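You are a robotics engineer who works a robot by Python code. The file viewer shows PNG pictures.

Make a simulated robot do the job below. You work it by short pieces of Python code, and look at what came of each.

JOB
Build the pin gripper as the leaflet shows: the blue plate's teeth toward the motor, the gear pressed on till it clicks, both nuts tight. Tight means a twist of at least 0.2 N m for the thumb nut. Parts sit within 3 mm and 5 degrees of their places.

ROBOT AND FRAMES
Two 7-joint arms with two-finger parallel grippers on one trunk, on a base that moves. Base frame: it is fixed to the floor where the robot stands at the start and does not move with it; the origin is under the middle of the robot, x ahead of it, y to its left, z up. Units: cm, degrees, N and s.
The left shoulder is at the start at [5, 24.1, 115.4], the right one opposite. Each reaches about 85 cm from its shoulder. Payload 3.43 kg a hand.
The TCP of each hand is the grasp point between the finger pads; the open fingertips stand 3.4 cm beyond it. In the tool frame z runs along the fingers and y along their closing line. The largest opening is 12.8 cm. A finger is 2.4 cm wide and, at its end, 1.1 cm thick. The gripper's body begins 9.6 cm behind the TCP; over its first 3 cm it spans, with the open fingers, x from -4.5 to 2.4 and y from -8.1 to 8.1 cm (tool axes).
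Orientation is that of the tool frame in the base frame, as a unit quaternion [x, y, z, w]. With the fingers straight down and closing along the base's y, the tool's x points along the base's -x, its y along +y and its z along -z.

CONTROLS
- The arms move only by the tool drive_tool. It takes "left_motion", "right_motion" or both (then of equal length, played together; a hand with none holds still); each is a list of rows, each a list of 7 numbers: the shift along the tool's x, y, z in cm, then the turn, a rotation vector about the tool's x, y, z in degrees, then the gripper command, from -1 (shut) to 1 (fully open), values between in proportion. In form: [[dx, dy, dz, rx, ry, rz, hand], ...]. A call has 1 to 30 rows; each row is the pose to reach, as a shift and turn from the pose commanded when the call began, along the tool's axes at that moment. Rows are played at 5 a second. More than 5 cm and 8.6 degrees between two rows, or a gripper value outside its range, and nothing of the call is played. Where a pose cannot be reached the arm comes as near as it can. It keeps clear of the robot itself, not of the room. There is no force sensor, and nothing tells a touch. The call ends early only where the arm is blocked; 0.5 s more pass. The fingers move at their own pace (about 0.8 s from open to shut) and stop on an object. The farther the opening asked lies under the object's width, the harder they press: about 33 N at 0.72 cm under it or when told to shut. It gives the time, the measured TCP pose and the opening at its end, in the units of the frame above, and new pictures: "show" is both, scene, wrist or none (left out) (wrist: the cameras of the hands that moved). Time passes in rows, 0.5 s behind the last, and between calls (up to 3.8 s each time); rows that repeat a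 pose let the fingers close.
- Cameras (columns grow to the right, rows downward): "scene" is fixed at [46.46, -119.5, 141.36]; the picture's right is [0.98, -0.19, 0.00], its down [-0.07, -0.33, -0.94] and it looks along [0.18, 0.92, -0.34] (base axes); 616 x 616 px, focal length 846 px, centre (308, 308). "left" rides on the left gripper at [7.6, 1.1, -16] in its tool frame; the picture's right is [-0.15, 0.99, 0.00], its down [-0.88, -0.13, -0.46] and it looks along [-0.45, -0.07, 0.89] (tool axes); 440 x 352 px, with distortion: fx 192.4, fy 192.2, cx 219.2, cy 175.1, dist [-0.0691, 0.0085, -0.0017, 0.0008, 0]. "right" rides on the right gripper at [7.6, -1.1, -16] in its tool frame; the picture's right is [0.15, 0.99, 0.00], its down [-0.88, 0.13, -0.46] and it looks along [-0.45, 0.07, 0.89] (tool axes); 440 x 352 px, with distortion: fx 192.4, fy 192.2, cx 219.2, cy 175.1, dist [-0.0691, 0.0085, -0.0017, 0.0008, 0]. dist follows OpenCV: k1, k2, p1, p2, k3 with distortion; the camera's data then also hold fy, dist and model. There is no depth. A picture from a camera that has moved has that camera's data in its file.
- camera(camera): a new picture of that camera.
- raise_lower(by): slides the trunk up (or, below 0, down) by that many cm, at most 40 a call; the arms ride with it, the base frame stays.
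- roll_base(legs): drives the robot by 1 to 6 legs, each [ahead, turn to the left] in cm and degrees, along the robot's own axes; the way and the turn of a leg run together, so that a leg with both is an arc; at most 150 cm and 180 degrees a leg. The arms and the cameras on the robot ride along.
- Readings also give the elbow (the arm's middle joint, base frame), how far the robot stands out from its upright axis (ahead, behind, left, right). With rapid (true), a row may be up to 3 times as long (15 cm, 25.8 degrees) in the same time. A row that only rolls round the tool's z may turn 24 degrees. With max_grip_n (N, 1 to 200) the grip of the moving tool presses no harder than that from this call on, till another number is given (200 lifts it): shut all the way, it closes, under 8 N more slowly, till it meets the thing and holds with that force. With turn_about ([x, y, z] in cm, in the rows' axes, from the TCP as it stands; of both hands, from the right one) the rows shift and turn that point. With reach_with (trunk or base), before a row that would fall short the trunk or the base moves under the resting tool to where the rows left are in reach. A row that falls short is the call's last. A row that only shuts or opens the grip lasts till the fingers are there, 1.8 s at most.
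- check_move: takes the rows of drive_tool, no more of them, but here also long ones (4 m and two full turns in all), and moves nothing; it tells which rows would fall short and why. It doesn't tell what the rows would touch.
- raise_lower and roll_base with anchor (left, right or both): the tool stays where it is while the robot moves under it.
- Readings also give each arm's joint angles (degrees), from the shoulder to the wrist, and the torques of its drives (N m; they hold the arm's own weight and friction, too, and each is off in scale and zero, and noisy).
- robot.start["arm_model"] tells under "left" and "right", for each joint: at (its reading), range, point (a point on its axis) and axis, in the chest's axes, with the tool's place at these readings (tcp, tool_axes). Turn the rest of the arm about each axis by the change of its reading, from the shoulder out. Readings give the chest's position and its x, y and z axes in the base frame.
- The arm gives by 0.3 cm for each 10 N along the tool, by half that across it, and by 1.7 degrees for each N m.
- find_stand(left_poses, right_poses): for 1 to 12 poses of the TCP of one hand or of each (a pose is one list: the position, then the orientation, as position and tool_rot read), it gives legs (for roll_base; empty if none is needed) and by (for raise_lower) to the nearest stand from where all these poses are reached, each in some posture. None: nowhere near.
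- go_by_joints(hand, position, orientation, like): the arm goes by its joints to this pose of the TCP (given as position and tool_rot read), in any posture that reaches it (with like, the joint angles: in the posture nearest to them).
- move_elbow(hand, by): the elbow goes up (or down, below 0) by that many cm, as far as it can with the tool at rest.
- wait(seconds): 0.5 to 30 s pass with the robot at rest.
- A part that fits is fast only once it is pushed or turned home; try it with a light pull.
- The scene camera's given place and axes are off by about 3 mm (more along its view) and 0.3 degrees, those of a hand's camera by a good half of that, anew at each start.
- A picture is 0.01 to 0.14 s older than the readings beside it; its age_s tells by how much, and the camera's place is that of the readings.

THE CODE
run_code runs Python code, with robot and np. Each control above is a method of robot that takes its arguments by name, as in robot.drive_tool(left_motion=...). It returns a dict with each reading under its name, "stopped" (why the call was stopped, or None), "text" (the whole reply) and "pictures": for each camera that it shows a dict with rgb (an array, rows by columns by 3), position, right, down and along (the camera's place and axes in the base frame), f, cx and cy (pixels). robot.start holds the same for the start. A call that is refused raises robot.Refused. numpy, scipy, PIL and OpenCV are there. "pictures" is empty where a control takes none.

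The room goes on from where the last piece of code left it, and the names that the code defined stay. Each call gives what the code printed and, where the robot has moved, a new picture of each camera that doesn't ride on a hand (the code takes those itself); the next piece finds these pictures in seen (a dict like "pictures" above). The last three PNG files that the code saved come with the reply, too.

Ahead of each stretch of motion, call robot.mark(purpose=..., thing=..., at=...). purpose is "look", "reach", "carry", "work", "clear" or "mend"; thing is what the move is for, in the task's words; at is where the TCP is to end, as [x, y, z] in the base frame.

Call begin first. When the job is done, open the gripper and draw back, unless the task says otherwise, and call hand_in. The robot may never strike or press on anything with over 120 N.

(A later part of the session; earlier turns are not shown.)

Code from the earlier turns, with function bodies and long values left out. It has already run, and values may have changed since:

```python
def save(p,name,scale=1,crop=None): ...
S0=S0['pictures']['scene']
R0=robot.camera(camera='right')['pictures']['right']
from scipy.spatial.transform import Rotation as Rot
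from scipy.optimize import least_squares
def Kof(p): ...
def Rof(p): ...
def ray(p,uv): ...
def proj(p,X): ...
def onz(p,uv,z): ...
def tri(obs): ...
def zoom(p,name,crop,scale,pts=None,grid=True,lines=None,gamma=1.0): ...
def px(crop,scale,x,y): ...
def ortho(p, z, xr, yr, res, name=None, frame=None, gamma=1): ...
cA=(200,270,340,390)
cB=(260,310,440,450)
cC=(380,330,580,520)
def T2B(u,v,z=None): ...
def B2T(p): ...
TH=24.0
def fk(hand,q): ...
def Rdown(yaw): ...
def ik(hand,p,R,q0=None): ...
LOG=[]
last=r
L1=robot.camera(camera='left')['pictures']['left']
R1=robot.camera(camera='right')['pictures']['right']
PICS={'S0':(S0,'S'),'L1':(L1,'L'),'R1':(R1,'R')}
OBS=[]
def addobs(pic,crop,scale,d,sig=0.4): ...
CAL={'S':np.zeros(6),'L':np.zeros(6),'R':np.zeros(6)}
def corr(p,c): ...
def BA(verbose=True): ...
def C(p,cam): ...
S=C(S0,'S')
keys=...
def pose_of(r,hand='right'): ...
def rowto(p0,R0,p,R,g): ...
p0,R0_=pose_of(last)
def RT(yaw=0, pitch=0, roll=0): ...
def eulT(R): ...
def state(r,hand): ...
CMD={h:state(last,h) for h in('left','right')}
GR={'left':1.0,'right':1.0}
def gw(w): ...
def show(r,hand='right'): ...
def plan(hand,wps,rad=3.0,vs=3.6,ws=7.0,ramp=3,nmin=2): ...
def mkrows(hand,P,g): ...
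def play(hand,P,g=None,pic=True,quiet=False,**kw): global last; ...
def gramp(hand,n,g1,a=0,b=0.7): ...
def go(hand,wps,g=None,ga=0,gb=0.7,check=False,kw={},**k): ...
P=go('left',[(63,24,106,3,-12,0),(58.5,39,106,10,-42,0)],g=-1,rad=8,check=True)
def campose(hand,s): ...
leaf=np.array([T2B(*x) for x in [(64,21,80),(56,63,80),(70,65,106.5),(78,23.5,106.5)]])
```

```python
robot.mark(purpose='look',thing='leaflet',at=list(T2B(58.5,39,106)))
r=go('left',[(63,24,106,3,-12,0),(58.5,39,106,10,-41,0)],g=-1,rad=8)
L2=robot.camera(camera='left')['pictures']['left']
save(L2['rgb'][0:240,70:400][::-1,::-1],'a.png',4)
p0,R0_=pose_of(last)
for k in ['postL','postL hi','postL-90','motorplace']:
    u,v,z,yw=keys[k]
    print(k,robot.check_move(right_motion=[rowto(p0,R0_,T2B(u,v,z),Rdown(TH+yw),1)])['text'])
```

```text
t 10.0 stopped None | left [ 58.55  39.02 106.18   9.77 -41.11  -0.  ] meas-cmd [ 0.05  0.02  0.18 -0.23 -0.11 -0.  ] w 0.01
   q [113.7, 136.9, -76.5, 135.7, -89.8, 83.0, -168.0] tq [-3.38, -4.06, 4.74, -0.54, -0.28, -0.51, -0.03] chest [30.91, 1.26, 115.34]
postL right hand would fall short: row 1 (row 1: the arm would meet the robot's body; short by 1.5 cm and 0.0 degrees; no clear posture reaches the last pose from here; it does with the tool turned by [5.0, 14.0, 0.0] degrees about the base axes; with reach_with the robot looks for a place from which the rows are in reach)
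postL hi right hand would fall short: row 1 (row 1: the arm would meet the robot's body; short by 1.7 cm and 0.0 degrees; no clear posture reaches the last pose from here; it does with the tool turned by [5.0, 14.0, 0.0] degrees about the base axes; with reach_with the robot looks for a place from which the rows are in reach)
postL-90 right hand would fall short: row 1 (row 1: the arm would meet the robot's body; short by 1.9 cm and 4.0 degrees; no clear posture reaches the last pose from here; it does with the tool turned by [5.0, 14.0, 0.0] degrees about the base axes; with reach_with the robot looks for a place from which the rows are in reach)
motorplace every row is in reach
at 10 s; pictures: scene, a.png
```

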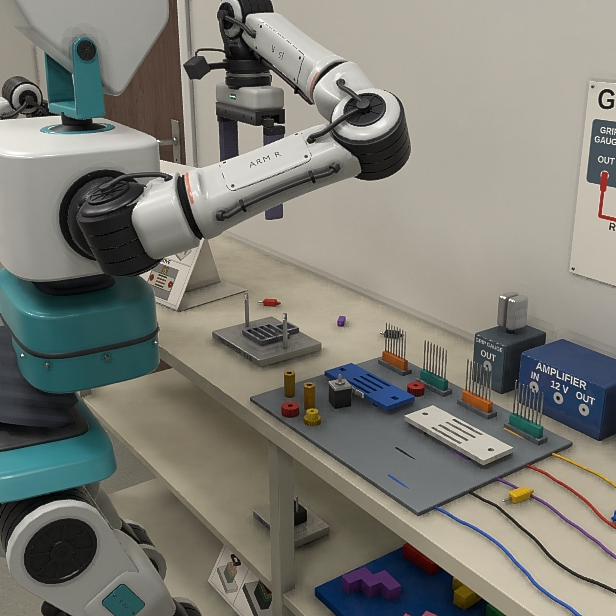

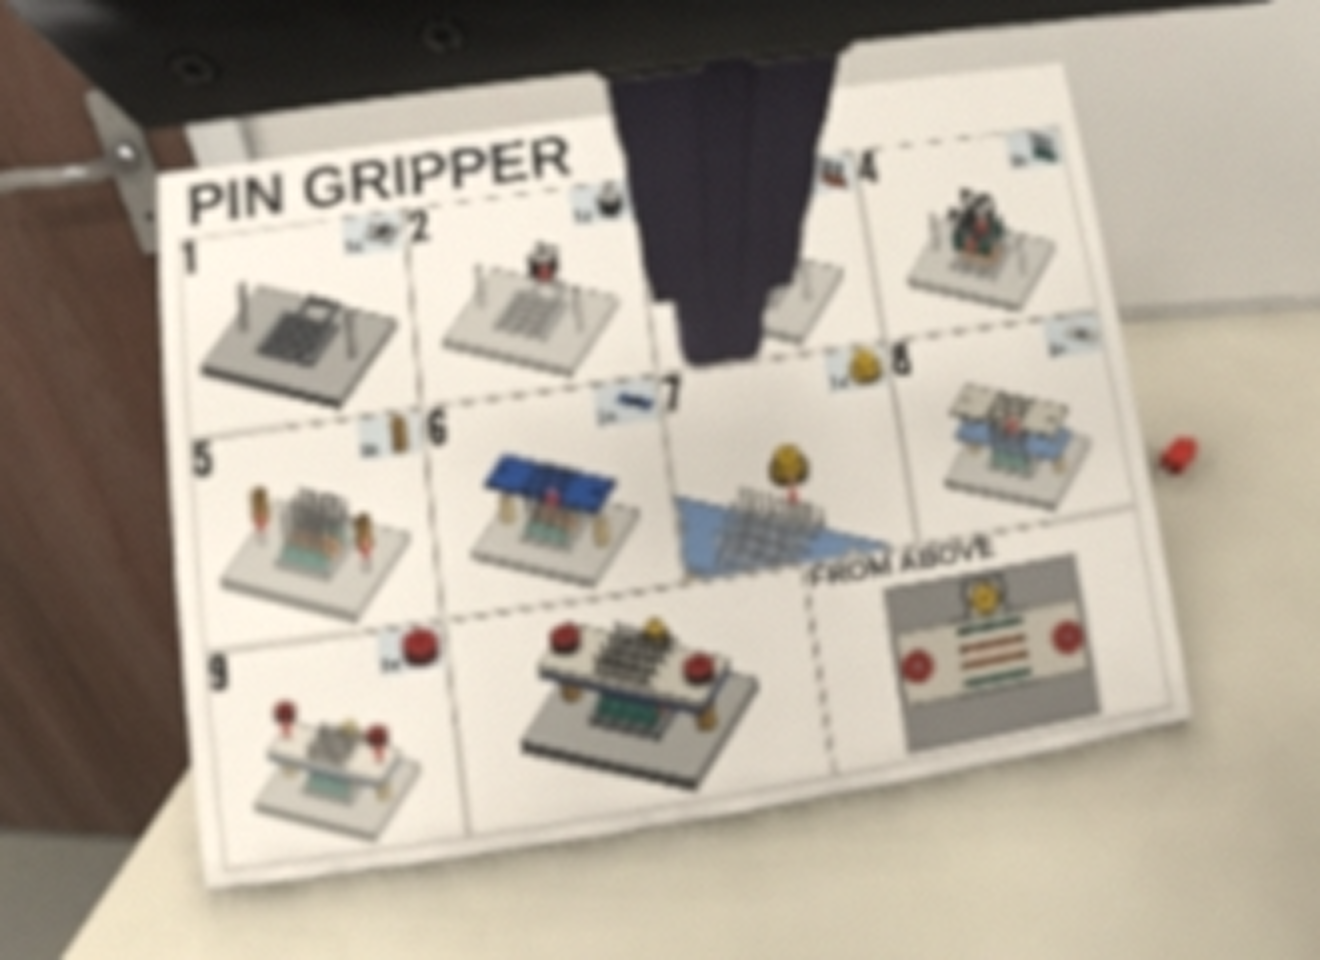

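```python
robot.mark(purpose='reach',thing='motor and the parts on the bench',at=list(T2B(58.3,-19.2,115.1)))
r=robot.roll_base(legs=[[0,8]]); last=r
print(r['text'])
CMD={h:state(last,h) for h in('left','right')}; print(CMD)
p0,R0_=pose_of(last)
for k in ['postL','postL hi','postL-90','motorplace','row4','row4hi','nut1','nut1hi','gear','white-90']:
    u,v,z,yw=keys[k]
    print(k,robot.check_move(right_motion=[rowto(p0,R0_,T2B(u,v,z),Rdown(TH+yw),1)])['text'])
R2=robot.camera(camera='right')['pictures']['right']
zoom(R2,'a.png',(0,60,440,240),3)
```

```text
time: 11.2
left_position: [29.61, 59.69, 105.99]
left_tool_rot: [-0.334, 0.875, 0.125, 0.327]
left_gripper_width: 0.01
left_joint angles: [114.5, 136.4, -76.7, 135.9, -90.1, 83.8, -167.6]
left_joint torques: [-3.55, -4.09, 4.82, -0.55, -0.25, -0.47, -0.03]
left_elbow: [-3.35, 36.4, 106.87]
right_position: [60.99, 6.25, 114.98]
right_tool_rot: [-0.234, 0.972, 0.0, -0.001]
right_gripper_width: 12.81
right_joint angles: [110.0, 26.7, -62.7, 113.9, -56.4, 113.3, -81.3]
right_joint torques: [9.9, 0.41, 4.97, -2.5, -0.02, -0.1, 0.04]
right_elbow: [75.62, -16.75, 125.88]
trunk travel left (down, up): [-32.4, 7.7]
robot x, y, heading: [31.07, 1.47, 27.1]
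stands out: [37.9, 28.0, 57.8, 43.2]
chest position: [31.05, 1.23, 115.27]
chest axes: [[0.89, 0.456, -0.0001], [-0.456, 0.89, 0.0001], [0.0001, 0.0, 1.0]]
{'left': array([ 51.328,  42.486, 105.99 ,  17.776, -40.99 ,   0.024]), 'right': array([ 58.259, -19.097, 114.98 ,   3.072,   0.111,   0.027])}
postL every row is in reach
postL hi every row is in reach
postL-90 every row is in reach
motorplace every row is in reach
row4 every row is in reach
row4hi every row is in reach
nut1 every row is in reach
nut1hi every row is in reach
gear every row is in reach
white-90 every row is in reach
at 11 s; pictures: scene, a.png
```

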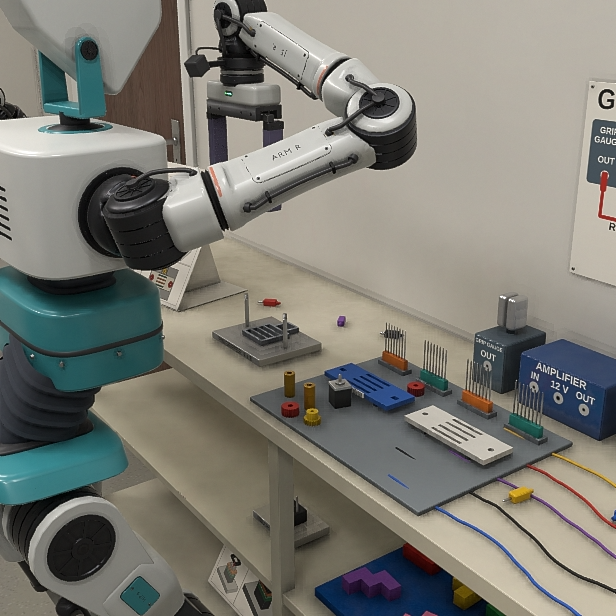

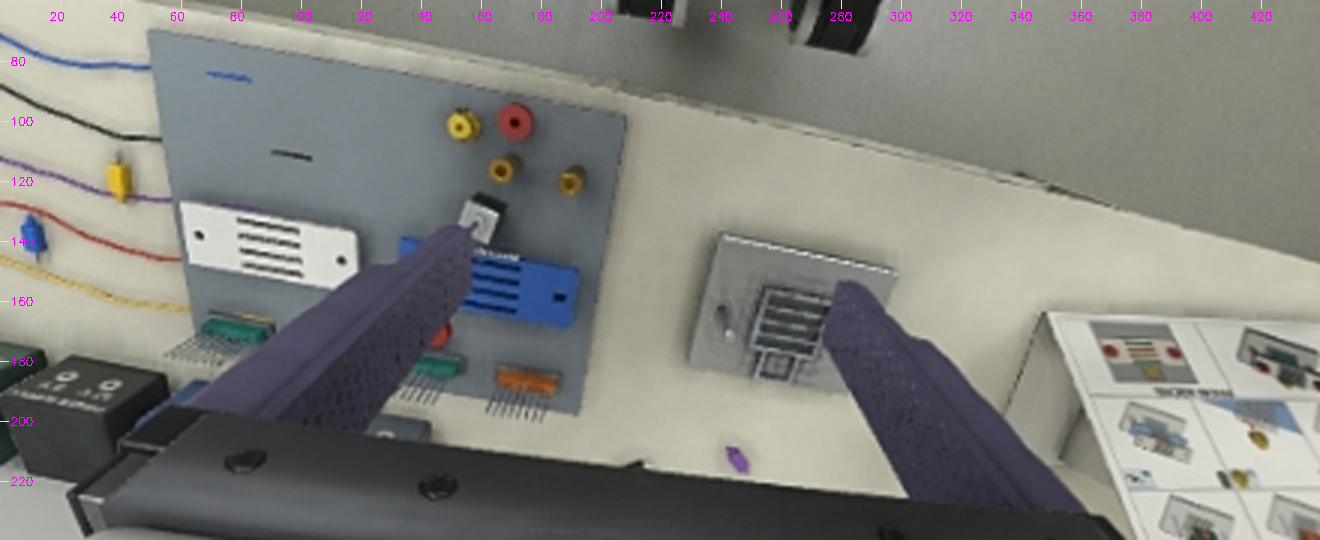

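```python
zoom(R2,'a.png',(135,85,215,175),12); zoom(R2,'b.png',(220,125,305,200),12); zoom(R2,'c.png',(50,115,130,185),12)
mc=B2T(onz(C(R1,'R'),[px((145,100),10,*p) for p in [(305,406),(419,438),(380,548),(277,515)]],84.1));print(mc)
for i in range(4):
    d=mc[(i+1)%4]-mc[i];print(np.linalg.norm(d),np.degrees(np.arctan2(d[1],d[0]))%90)
```

```text
[[ 64.439 -33.744  84.1  ]
 [ 65.113 -30.878  84.1  ]
 [ 68.152 -31.935  84.1  ]
 [ 67.396 -34.586  84.1  ]]
2.9439749934866994 76.7639283680278
3.2170559235877767 70.81136718992128
2.75635560522834 74.09838194666948
3.074851484880642 74.09792111172982
at 11 s; pictures: a.png, b.png, c.png
```

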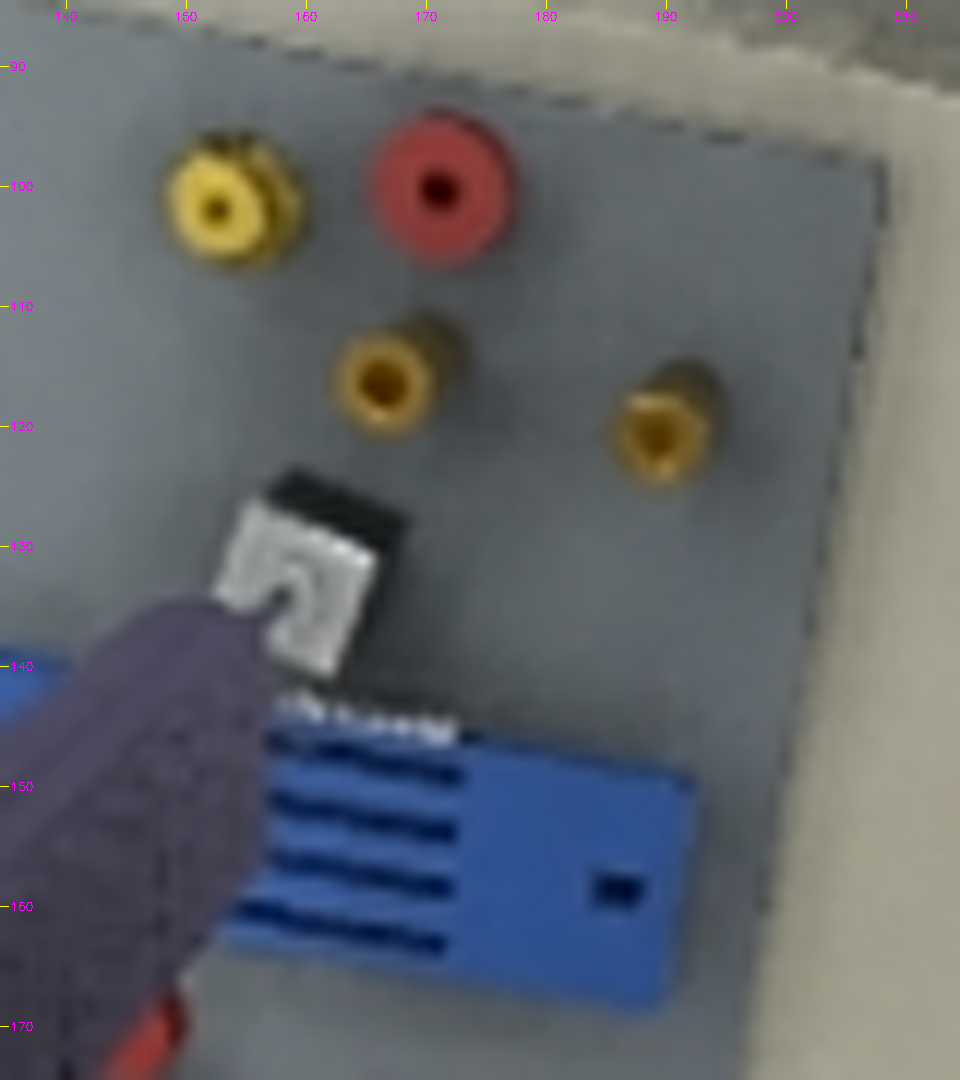

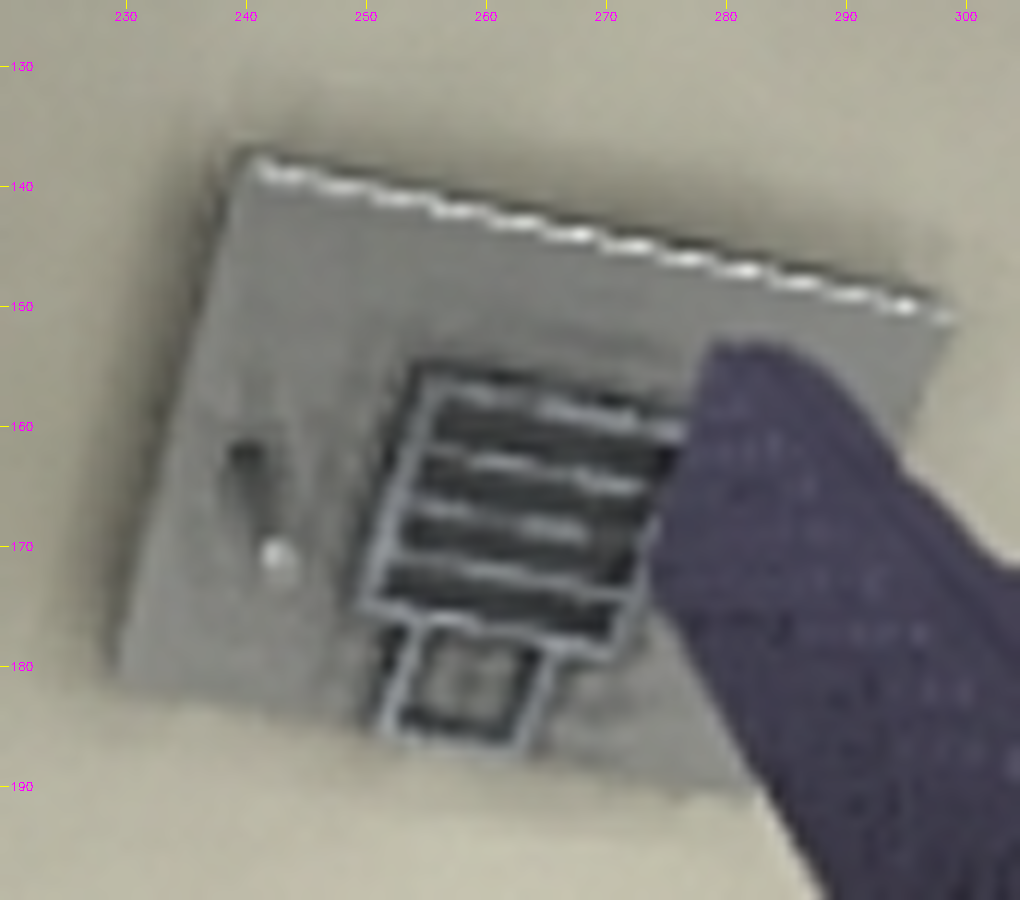

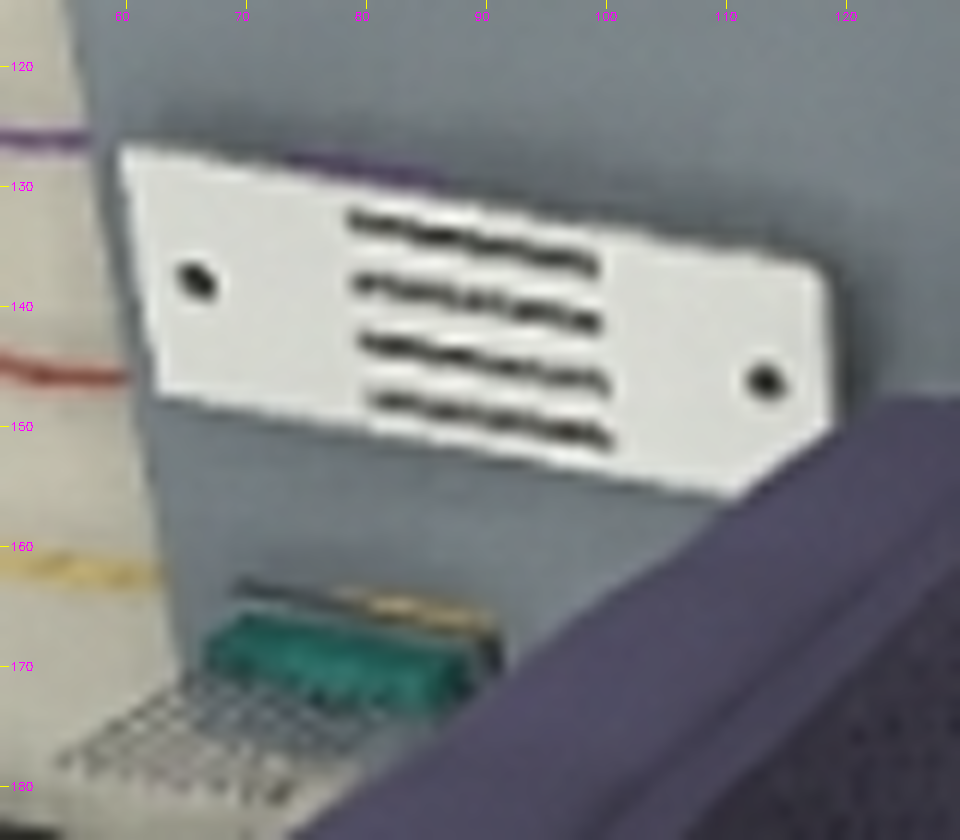

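```python
PICS['R2']=(R2,'R')
addobs('R2',(135,85),12,dict(gear=(217,208),nut1=(437,190),sp2=(383,383),sp1=(658,435),bL=(616,890),mat=(884,160)),0.3)
addobs('R2',(220,125),12,dict(c2=(246,158),c1=(958,313),c3=(113,680)),0.6)
addobs('R2',(50,115),12,dict(wR=(197,281),wL=(766,382)),0.3)
def snap(name=None,cam='right'):
    p=robot.camera(camera=cam)['pictures'][cam]
    p['tcp']=np.array(last['right_position']);p['quat']=np.array(last['right_tool_rot']);p['w']=last['right_gripper_width'];p['cmd']=CMD['right'].copy()
    return p
robot.mark(purpose='reach',thing='motor',at=list(T2B(66.27,-32.7,85.4)))
r=go('right',[(66.27,-32.7,100,-16,0,0),(66.27,-32.7,92,-16,0,0)],g=gw(5),rad=8)
R3=snap()
zoom(R3,'a.png',(0,0,440,240),3); zoom(R3,'b.png',(160,60,280,200),8)
```

```text
t 13.7 stopped None | right [ 66.47 -32.78  92.06 -15.74   0.01  -0.11] meas-cmd [ 0.2  -0.08  0.06  0.26  0.01 -0.11] w 4.94
   q [93.0, 59.9, -91.8, 125.7, -88.3, 90.0, -95.3] tq [9.7, -0.71, 5.82, -0.1, -0.04, -0.04, 0.07] chest [30.99, 1.4, 115.02]
at 14 s; pictures: scene, a.png, b.png
```

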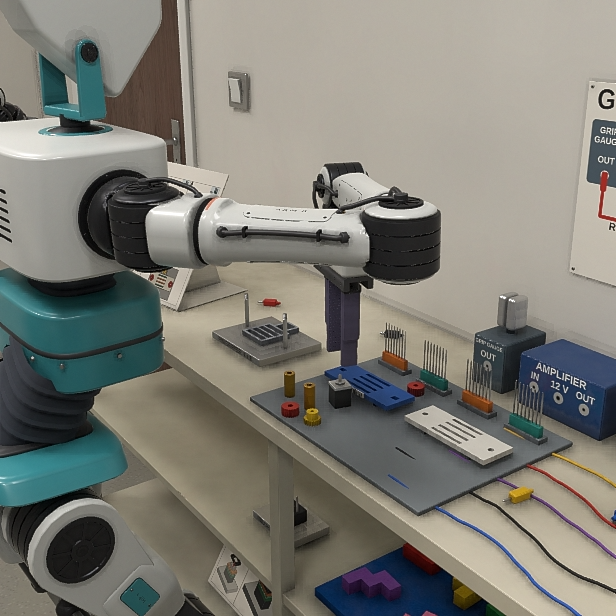

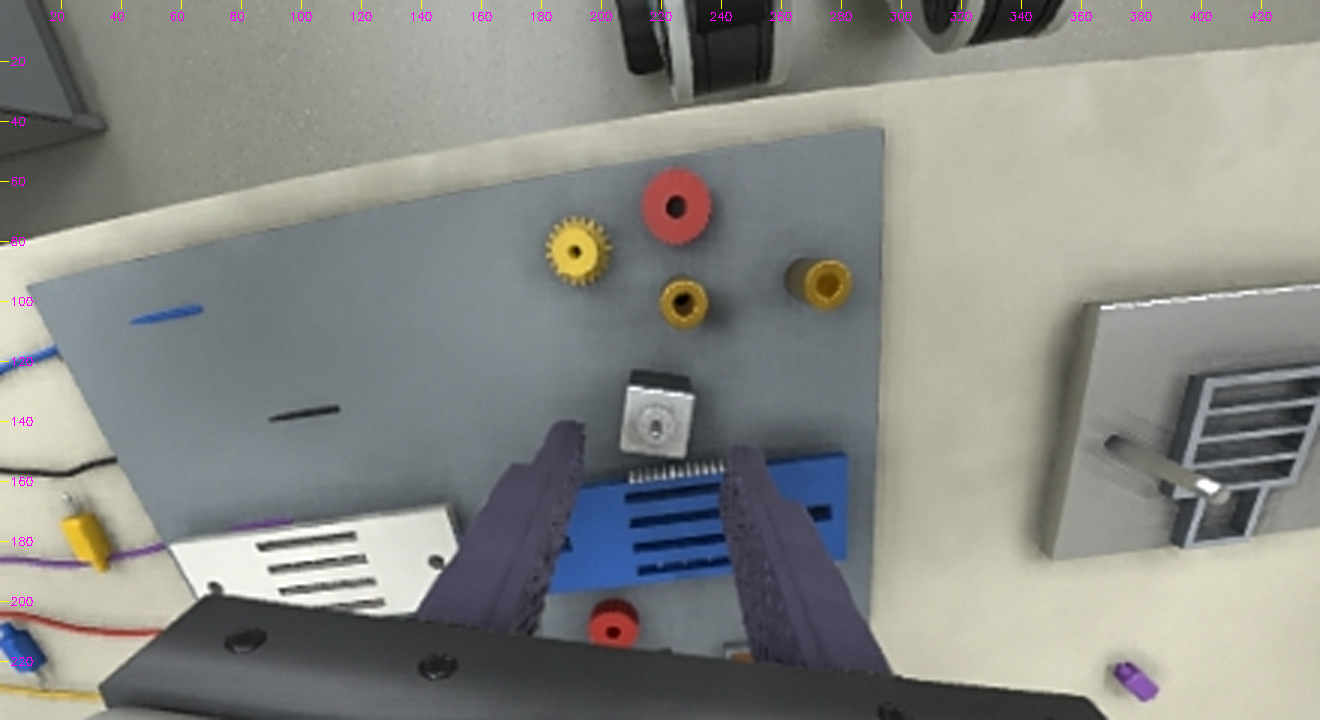

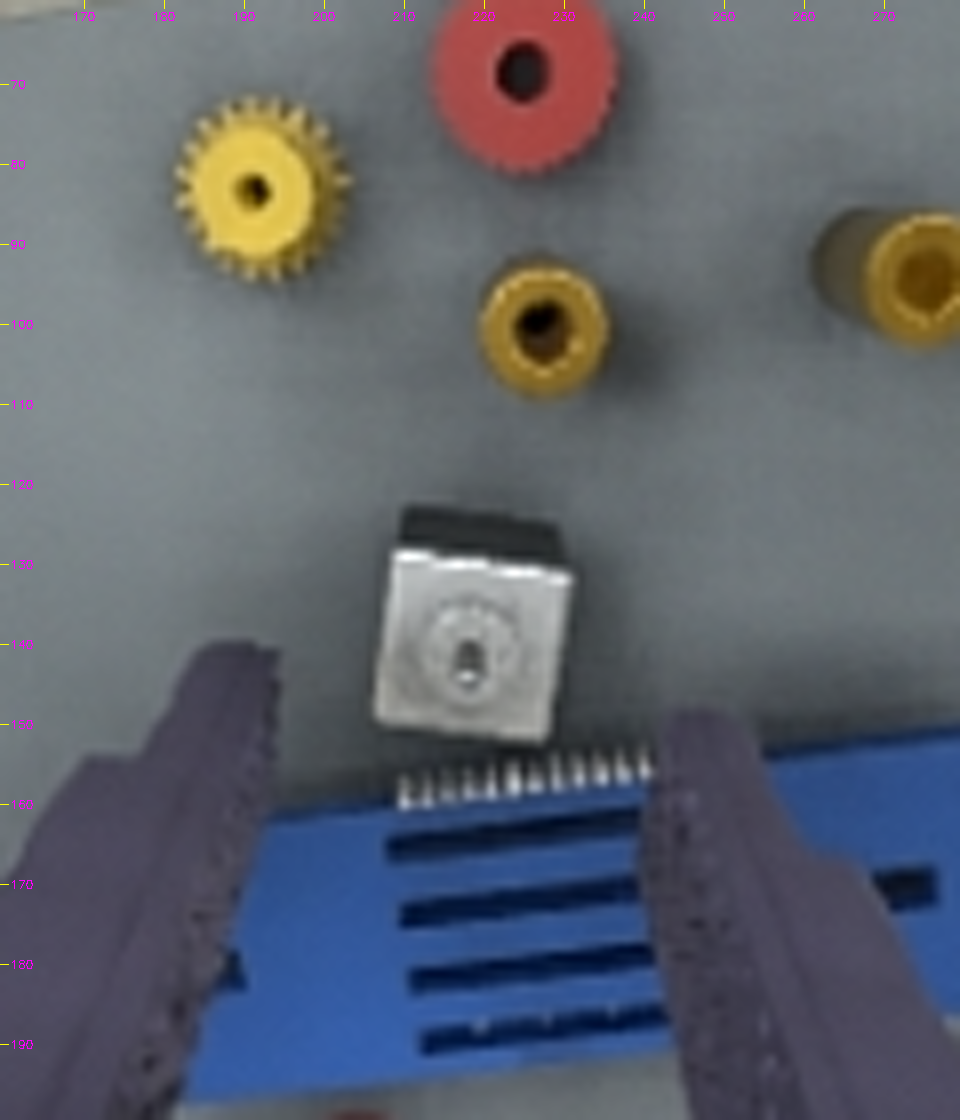

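```python
def mount(p,pos,quat):
    R=Rot.from_quat(quat); return R.inv().apply(p['position']-np.array(pos)), (R.inv()*Rot.from_matrix(Rof(p).T))
for p,pos,q in [(R0,[29.13,-9.52,115.16],[0,1,0,0]),(R1,[61.44,1.96,115.09],[-0.167,0.986,0,-0.001]),(R2,[60.99,6.25,114.98],[-0.234,0.972,0,-0.001]),(R3,R3['tcp'],R3['quat'])]:
    a,b=mount(p,pos,q);print(a,b.as_matrix().T.round(4).tolist())
zoom(R3,'a.png',(340,85,440,200),10); zoom(R3,'b.png',(200,115,240,160),24); zoom(R3,'c.png',(170,35,300,120),9)
```

```text
[  7.58  -0.88 -15.82] [[0.1463, 0.9892, 0.0002], [-0.8803, 0.1303, -0.4562], [-0.4514, 0.0665, 0.8899]]
[  7.41   -0.927 -15.866] [[0.1434, 0.9897, -0.0008], [-0.8804, 0.1272, -0.4568], [-0.452, 0.0662, 0.8896]]
[  7.381  -1.233 -16.166] [[0.148, 0.989, 0.0], [-0.8795, 0.1316, -0.4573], [-0.4523, 0.0677, 0.8893]]
[  7.424  -1.036 -15.987] [[0.1457, 0.9893, 0.0023], [-0.8809, 0.1308, -0.4549], [-0.4504, 0.0642, 0.8905]]
at 14 s; pictures: a.png, b.png, c.png
```

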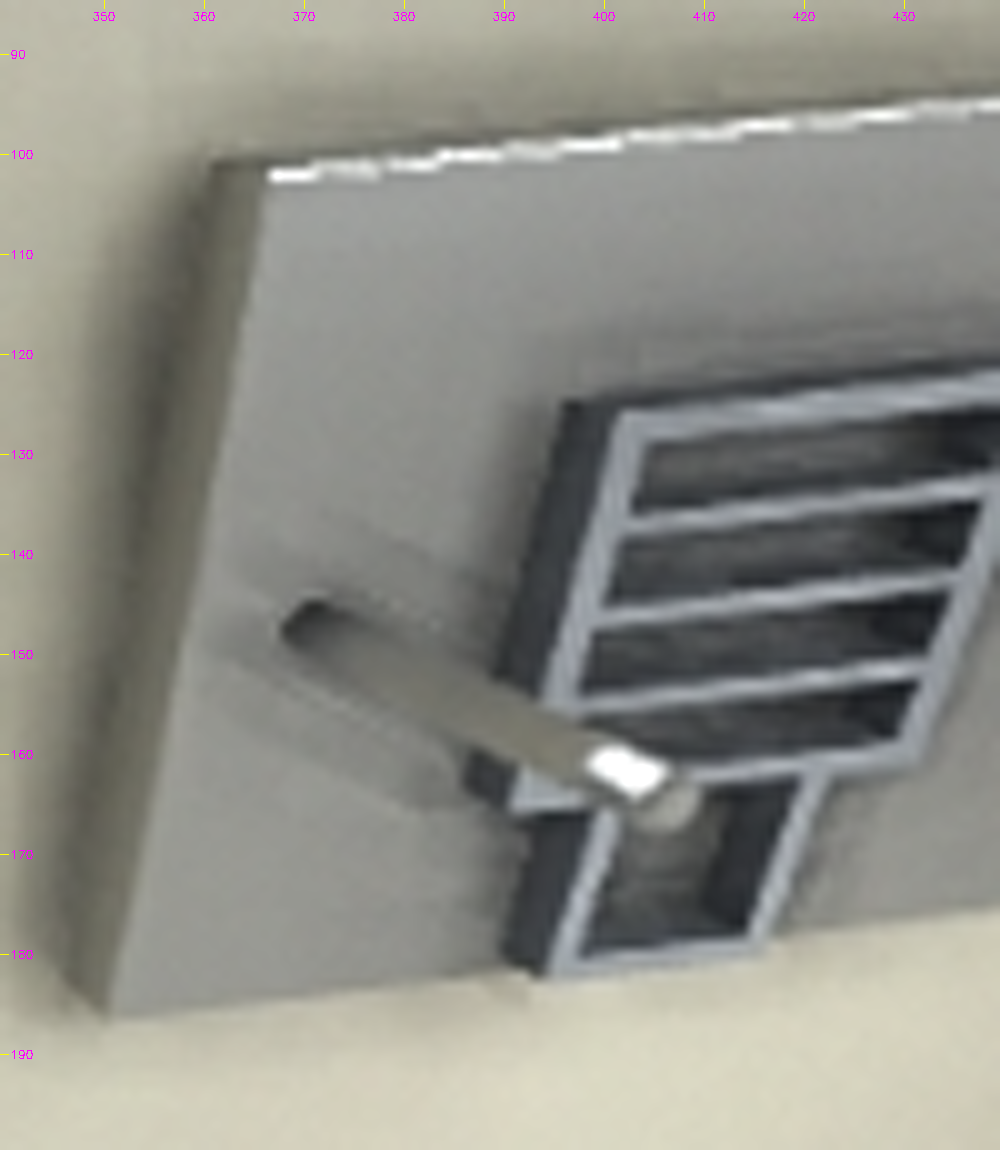

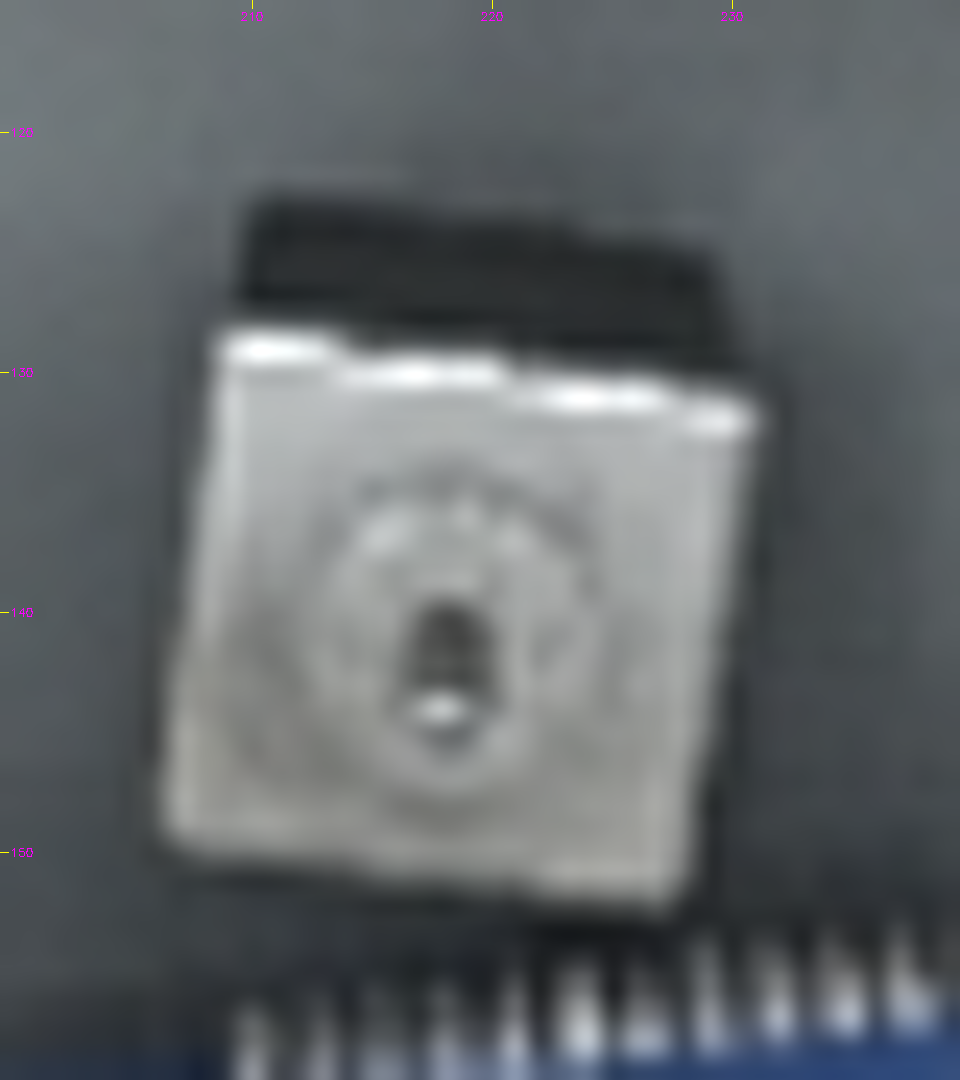

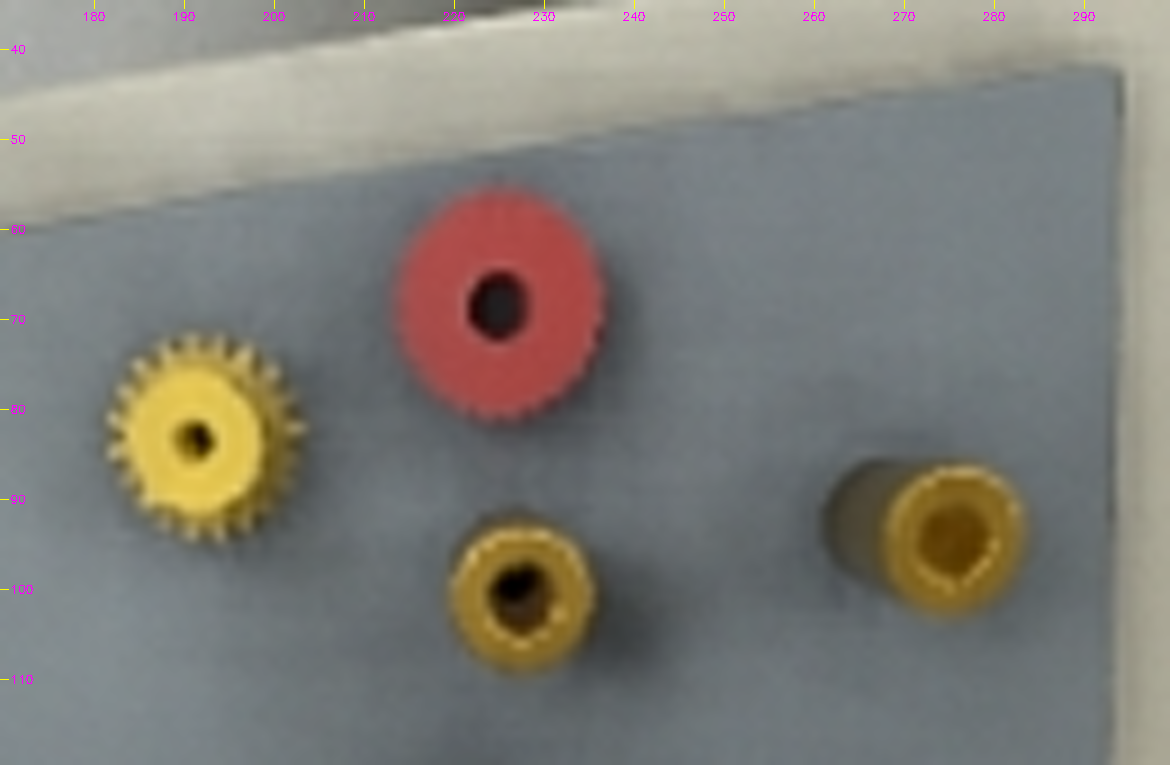

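```python
print(snap()['position'],R3['position'])
MT=np.array([7.55,-1.1,-16.0]); 
MR=Rot.from_matrix(np.array([[0.146,0.9893,0.0],[-0.8803,0.130,-0.4563],[-0.4515,0.0665,0.8898]]).T)
def blend(p,use_cmd=True,bias=np.zeros(6)):
    # best estimate of the right camera's nominal pose
    Ra=Rot.from_quat(p['quat']); Rb=Rot.from_matrix(Rof(p).T)*MR.inv()
    Rs=[Ra,Rb]; w=[1,1]
    if use_cmd: c=p['cmd']+bias; Rs.append(RT(*c[3:])); w.append(1)
    R=Rot.concatenate(Rs).mean(weights=w)
    ps=[p['tcp'],p['position']-R.apply(MT)]
    if use_cmd: ps.append(T2B(*c[:3]))
    t=np.average(ps,axis=0,weights=w)
    q=dict(p); q['position']=t+R.apply(MT); q['right'],q['down'],q['along']=(R*MR).as_matrix().T
    q['tool']=np.r_[B2T(t),eulT(R)]
    return q
R1.update(tcp=np.array([61.44,1.96,115.09]),quat=np.array([-0.167,0.986,0,-0.001]));R2.update(tcp=np.array([60.99,6.25,114.98]),quat=np.array([-0.234,0.972,0,-0.001]))
PICS['R1']=(blend(R1,False),'R');PICS['R2']=(blend(R2,False),'R');PICS['R3']=(blend(R3),'R')
print(PICS['R3'][0]['tool'])
addobs('R3',(170,35),9,dict(gear=(194,440),nut1=(499,305),sp2=(522,597),sp1=(955,539),mat=(1121,66)),0.25)
addobs('R3',(340,85),10,dict(c2=(268,172),c3=(108,1020),f1=(620,410),f2=(510,812),f3=(546,977),f4=(765,950)),0.4)
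addobs('R3',(160,60),8,dict(bL=(903,890)),0.6)
addobs('R3',(0,0),3,dict(nut2=(613,632),wL=(436,562),wR=(215,588)),0.5)
addobs('R3',(200,115),24,dict(m1=(217,322),m2=(765,398),m3=(680,915),m4=(160,845),shaft=(443,715)),0.3)
addobs('R1',(145,100),10,dict(m1=(305,406),m2=(419,438),m3=(380,548),m4=(277,515)),0.5)
addobs('R2',(135,85),12,dict(m1=(250,496),m2=(379,553),m3=(327,680)),0.5)
addobs('R2',(220,125),12,dict(f1=(424,374),f2=(361,606),f3=(377,736),f4=(527,752)),0.5)
addobs('S0',cB,7,dict(m1=(520,561),m2=(477,497),m3=(598,482),m4=(644,541)),0.5)
addobs('S0',cA,8,dict(f1=(492,571),f3=(795,462),f4=(715,421)),0.5)
import inspect
def BA(verbose=True,sp=np.array([.07,.07,.07,.08,.08,.08])):
    names=sorted({o[1] for o in OBS}); names=[n for n in names if sum(o[1]==n for o in OBS)>=2]
    X0=np.array([tri([(corr(PICS[o[0]][0],CAL[PICS[o[0]][1]]),o[2]) for o in OBS if o[1]==n])[0] for n in names])
    pn=[k for k in PICS if PICS[k][1]!='S']
    sg={'S':np.array([.3,.3,.6,.3,.3,.3]),'L':np.array([.2,.2,.27,.2,.2,.2]),'R':np.array([.17,.17,.25,.2,.2,.2])}
    def unpack(x):
        c={'S':x[:6],'L':x[6:12],'R':x[12:18]}
        pp={k:x[18+6*i:24+6*i] for i,k in enumerate(pn)}
        return c,pp,x[18+6*len(pn):].reshape(-1,3)
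    pre={}
    for k in PICS:
        ob=[o for o in OBS if o[0]==k and o[1] in names]
        if ob: pre[k]=([names.index(o[1]) for o in ob],np.array([o[2] for o in ob]),np.array([o[3] for o in ob])[:,None],ob)
    def f(x):
        c,pp,X=unpack(x); res=[]
        for k,(idx,uv0,sig,ob) in pre.items():
            p,cam=PICS[k]; q=corr(p,c[cam]+pp.get(k,0))
            res.append(((proj(q,X[idx])-uv0)/sig).ravel())
        res+= [c[k]/sg[k] for k in 'SLR']+[pp[k]/sp for k in pn]
        return np.concatenate(res)
    x0=np.r_[CAL['S'],CAL['L'],CAL['R'],np.zeros(6*len(pn)),X0.ravel()]
    s=least_squares(f,x0,loss='soft_l1',f_scale=1.5)
    c,pp,X=unpack(s.x); CAL.update({k:v.copy() for k,v in c.items()})
    cov=np.linalg.inv(s.jac.T@s.jac); sd=np.sqrt(np.diag(cov))
    if verbose:
        print('rms',np.sqrt(np.mean(s.fun**2)))
        allob=[o for k in pre for o in pre[k][3]]
        for i,o in enumerate(allob):
            if np.abs(s.fun[2*i:2*i+2]).max()>2: print('  big',o[0],o[1],s.fun[2*i:2*i+2]*o[3])
        for i,k in enumerate('SLR'): print(k,c[k],sd[6*i:6*i+6])
        for k in pn: print(k,pp[k])
        for i,n in enumerate(names): print(n,B2T(X[i]),sd[18+6*len(pn)+3*i:][:3])
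    return dict(zip(names,X)),pp
PT,PP=BA()
```

```text
[ 66.86  -4.97 108.05] [ 66.86  -4.97 108.05]
[ 66.449 -32.749  92.035 -15.831   0.029  -0.123]
rms 0.6076351235770691
  big S0 shaft [0.049 0.826]
  big S0 f4 [-1.171 -0.213]
  big L1 shaft [-1.52   0.779]
  big R1 shaft [-0.299  0.787]
S [ 0.113  0.186  0.035 -0.526 -0.24   0.221] [0.26  0.299 0.456 0.144 0.119 0.207]
L [-0.065 -0.055 -0.33   0.012 -0.095  0.205] [0.169 0.163 0.25  0.169 0.165 0.157]
R [ 0.055  0.077  0.138 -0.18  -0.097 -0.03 ] [0.138 0.147 0.222 0.155 0.127 0.132]
L1 [-0.008 -0.007 -0.017  0.002 -0.015  0.028]
R1 [-0.004  0.006 -0.003 -0.001 -0.01   0.017]
R2 [ 0.017  0.001  0.016 -0.008  0.008  0.006]
R3 [-0.004  0.006 -0.003 -0.016 -0.012 -0.029]
bL [ 72.426 -25.512  82.404] [0.194 0.17  0.266]
bR [ 72.536 -38.667  82.448] [0.199 0.176 0.259]
c1 [64.204  4.627 81.212] [0.202 0.228 0.332]
c2 [ 64.138 -12.479  81.458] [0.186 0.188 0.29 ]
c3 [ 77.356 -12.527  81.592] [0.209 0.216 0.301]
c4 [77.464  4.581 81.428] [0.232 0.293 0.345]
f1 [67.673 -7.425 82.505] [0.192 0.233 0.302]
f2 [73.993 -7.097 82.203] [0.207 0.311 0.368]
f3 [77.011 -5.844 82.481] [0.212 0.282 0.323]
f4 [77.092 -1.975 82.333] [0.215 0.307 0.331]
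gear [ 59.242 -35.242  82.673] [0.174 0.163 0.247]
m1 [ 64.51  -33.826  84.098] [0.181 0.163 0.257]
m2 [ 65.214 -31.063  84.352] [0.181 0.164 0.262]
m3 [ 68.029 -31.84   84.283] [0.187 0.166 0.263]
m4 [ 67.313 -34.585  84.101] [0.186 0.165 0.26 ]
mat [ 56.147 -22.3    80.599] [0.175 0.162 0.265]
nut1 [ 58.151 -30.993  82.191] [0.173 0.161 0.25 ]
nut2 [ 78.5   -36.886  82.208] [0.21  0.177 0.268]
shaft [ 66.214 -32.803  85.78 ] [0.183 0.167 0.274]
sp1 [ 61.553 -25.694  84.772] [0.173 0.158 0.249]
sp2 [ 61.585 -31.161  84.771] [0.173 0.159 0.246]
wL [ 72.735 -45.305  82.425] [0.201 0.176 0.257]
wR [ 72.871 -58.491  82.403] [0.212 0.191 0.258]
at 14 s; pictures: none, as the robot has not moved
```

```python
def toolcam(c=None):
    q=dict(R3); q['position']=MT.copy(); q['right'],q['down'],q['along']=MR.as_matrix().T
    return corr(q,CAL['R'] if c is None else c)
def fingerlines(w,zt=3.4):
    L=[]
    for s in(-1,1):
        L.append([(1.2,s*w/2,-3),(1.2,s*w/2,zt),(-1.2,s*w/2,zt),(-1.2,s*w/2,-3)])
        L.append([(1.2,s*w/2,zt),(1.2,s*(w/2+1.1),zt),(1.2,s*(w/2+1.1),1)])
    return L
tc=toolcam()
zoom(R3,'a.png',(160,125,280,220),10,lines=[proj(tc,l) for l in fingerlines(4.94)])
zoom(R2,'b.png',(110,120,330,220),6,lines=[proj(tc,l) for l in fingerlines(12.8)])
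S3=seen['scene']; t=PICS['R3'][0]['tool']
zoom(S3,'c.png',(300,260,390,420),7,lines=[proj(C(S3,'S'),T2B(*t[:3])+RT(*t[3:]).apply(l)) for l in fingerlines(4.94)])
```

```text
at 14 s; pictures: a.png, b.png, c.png
```

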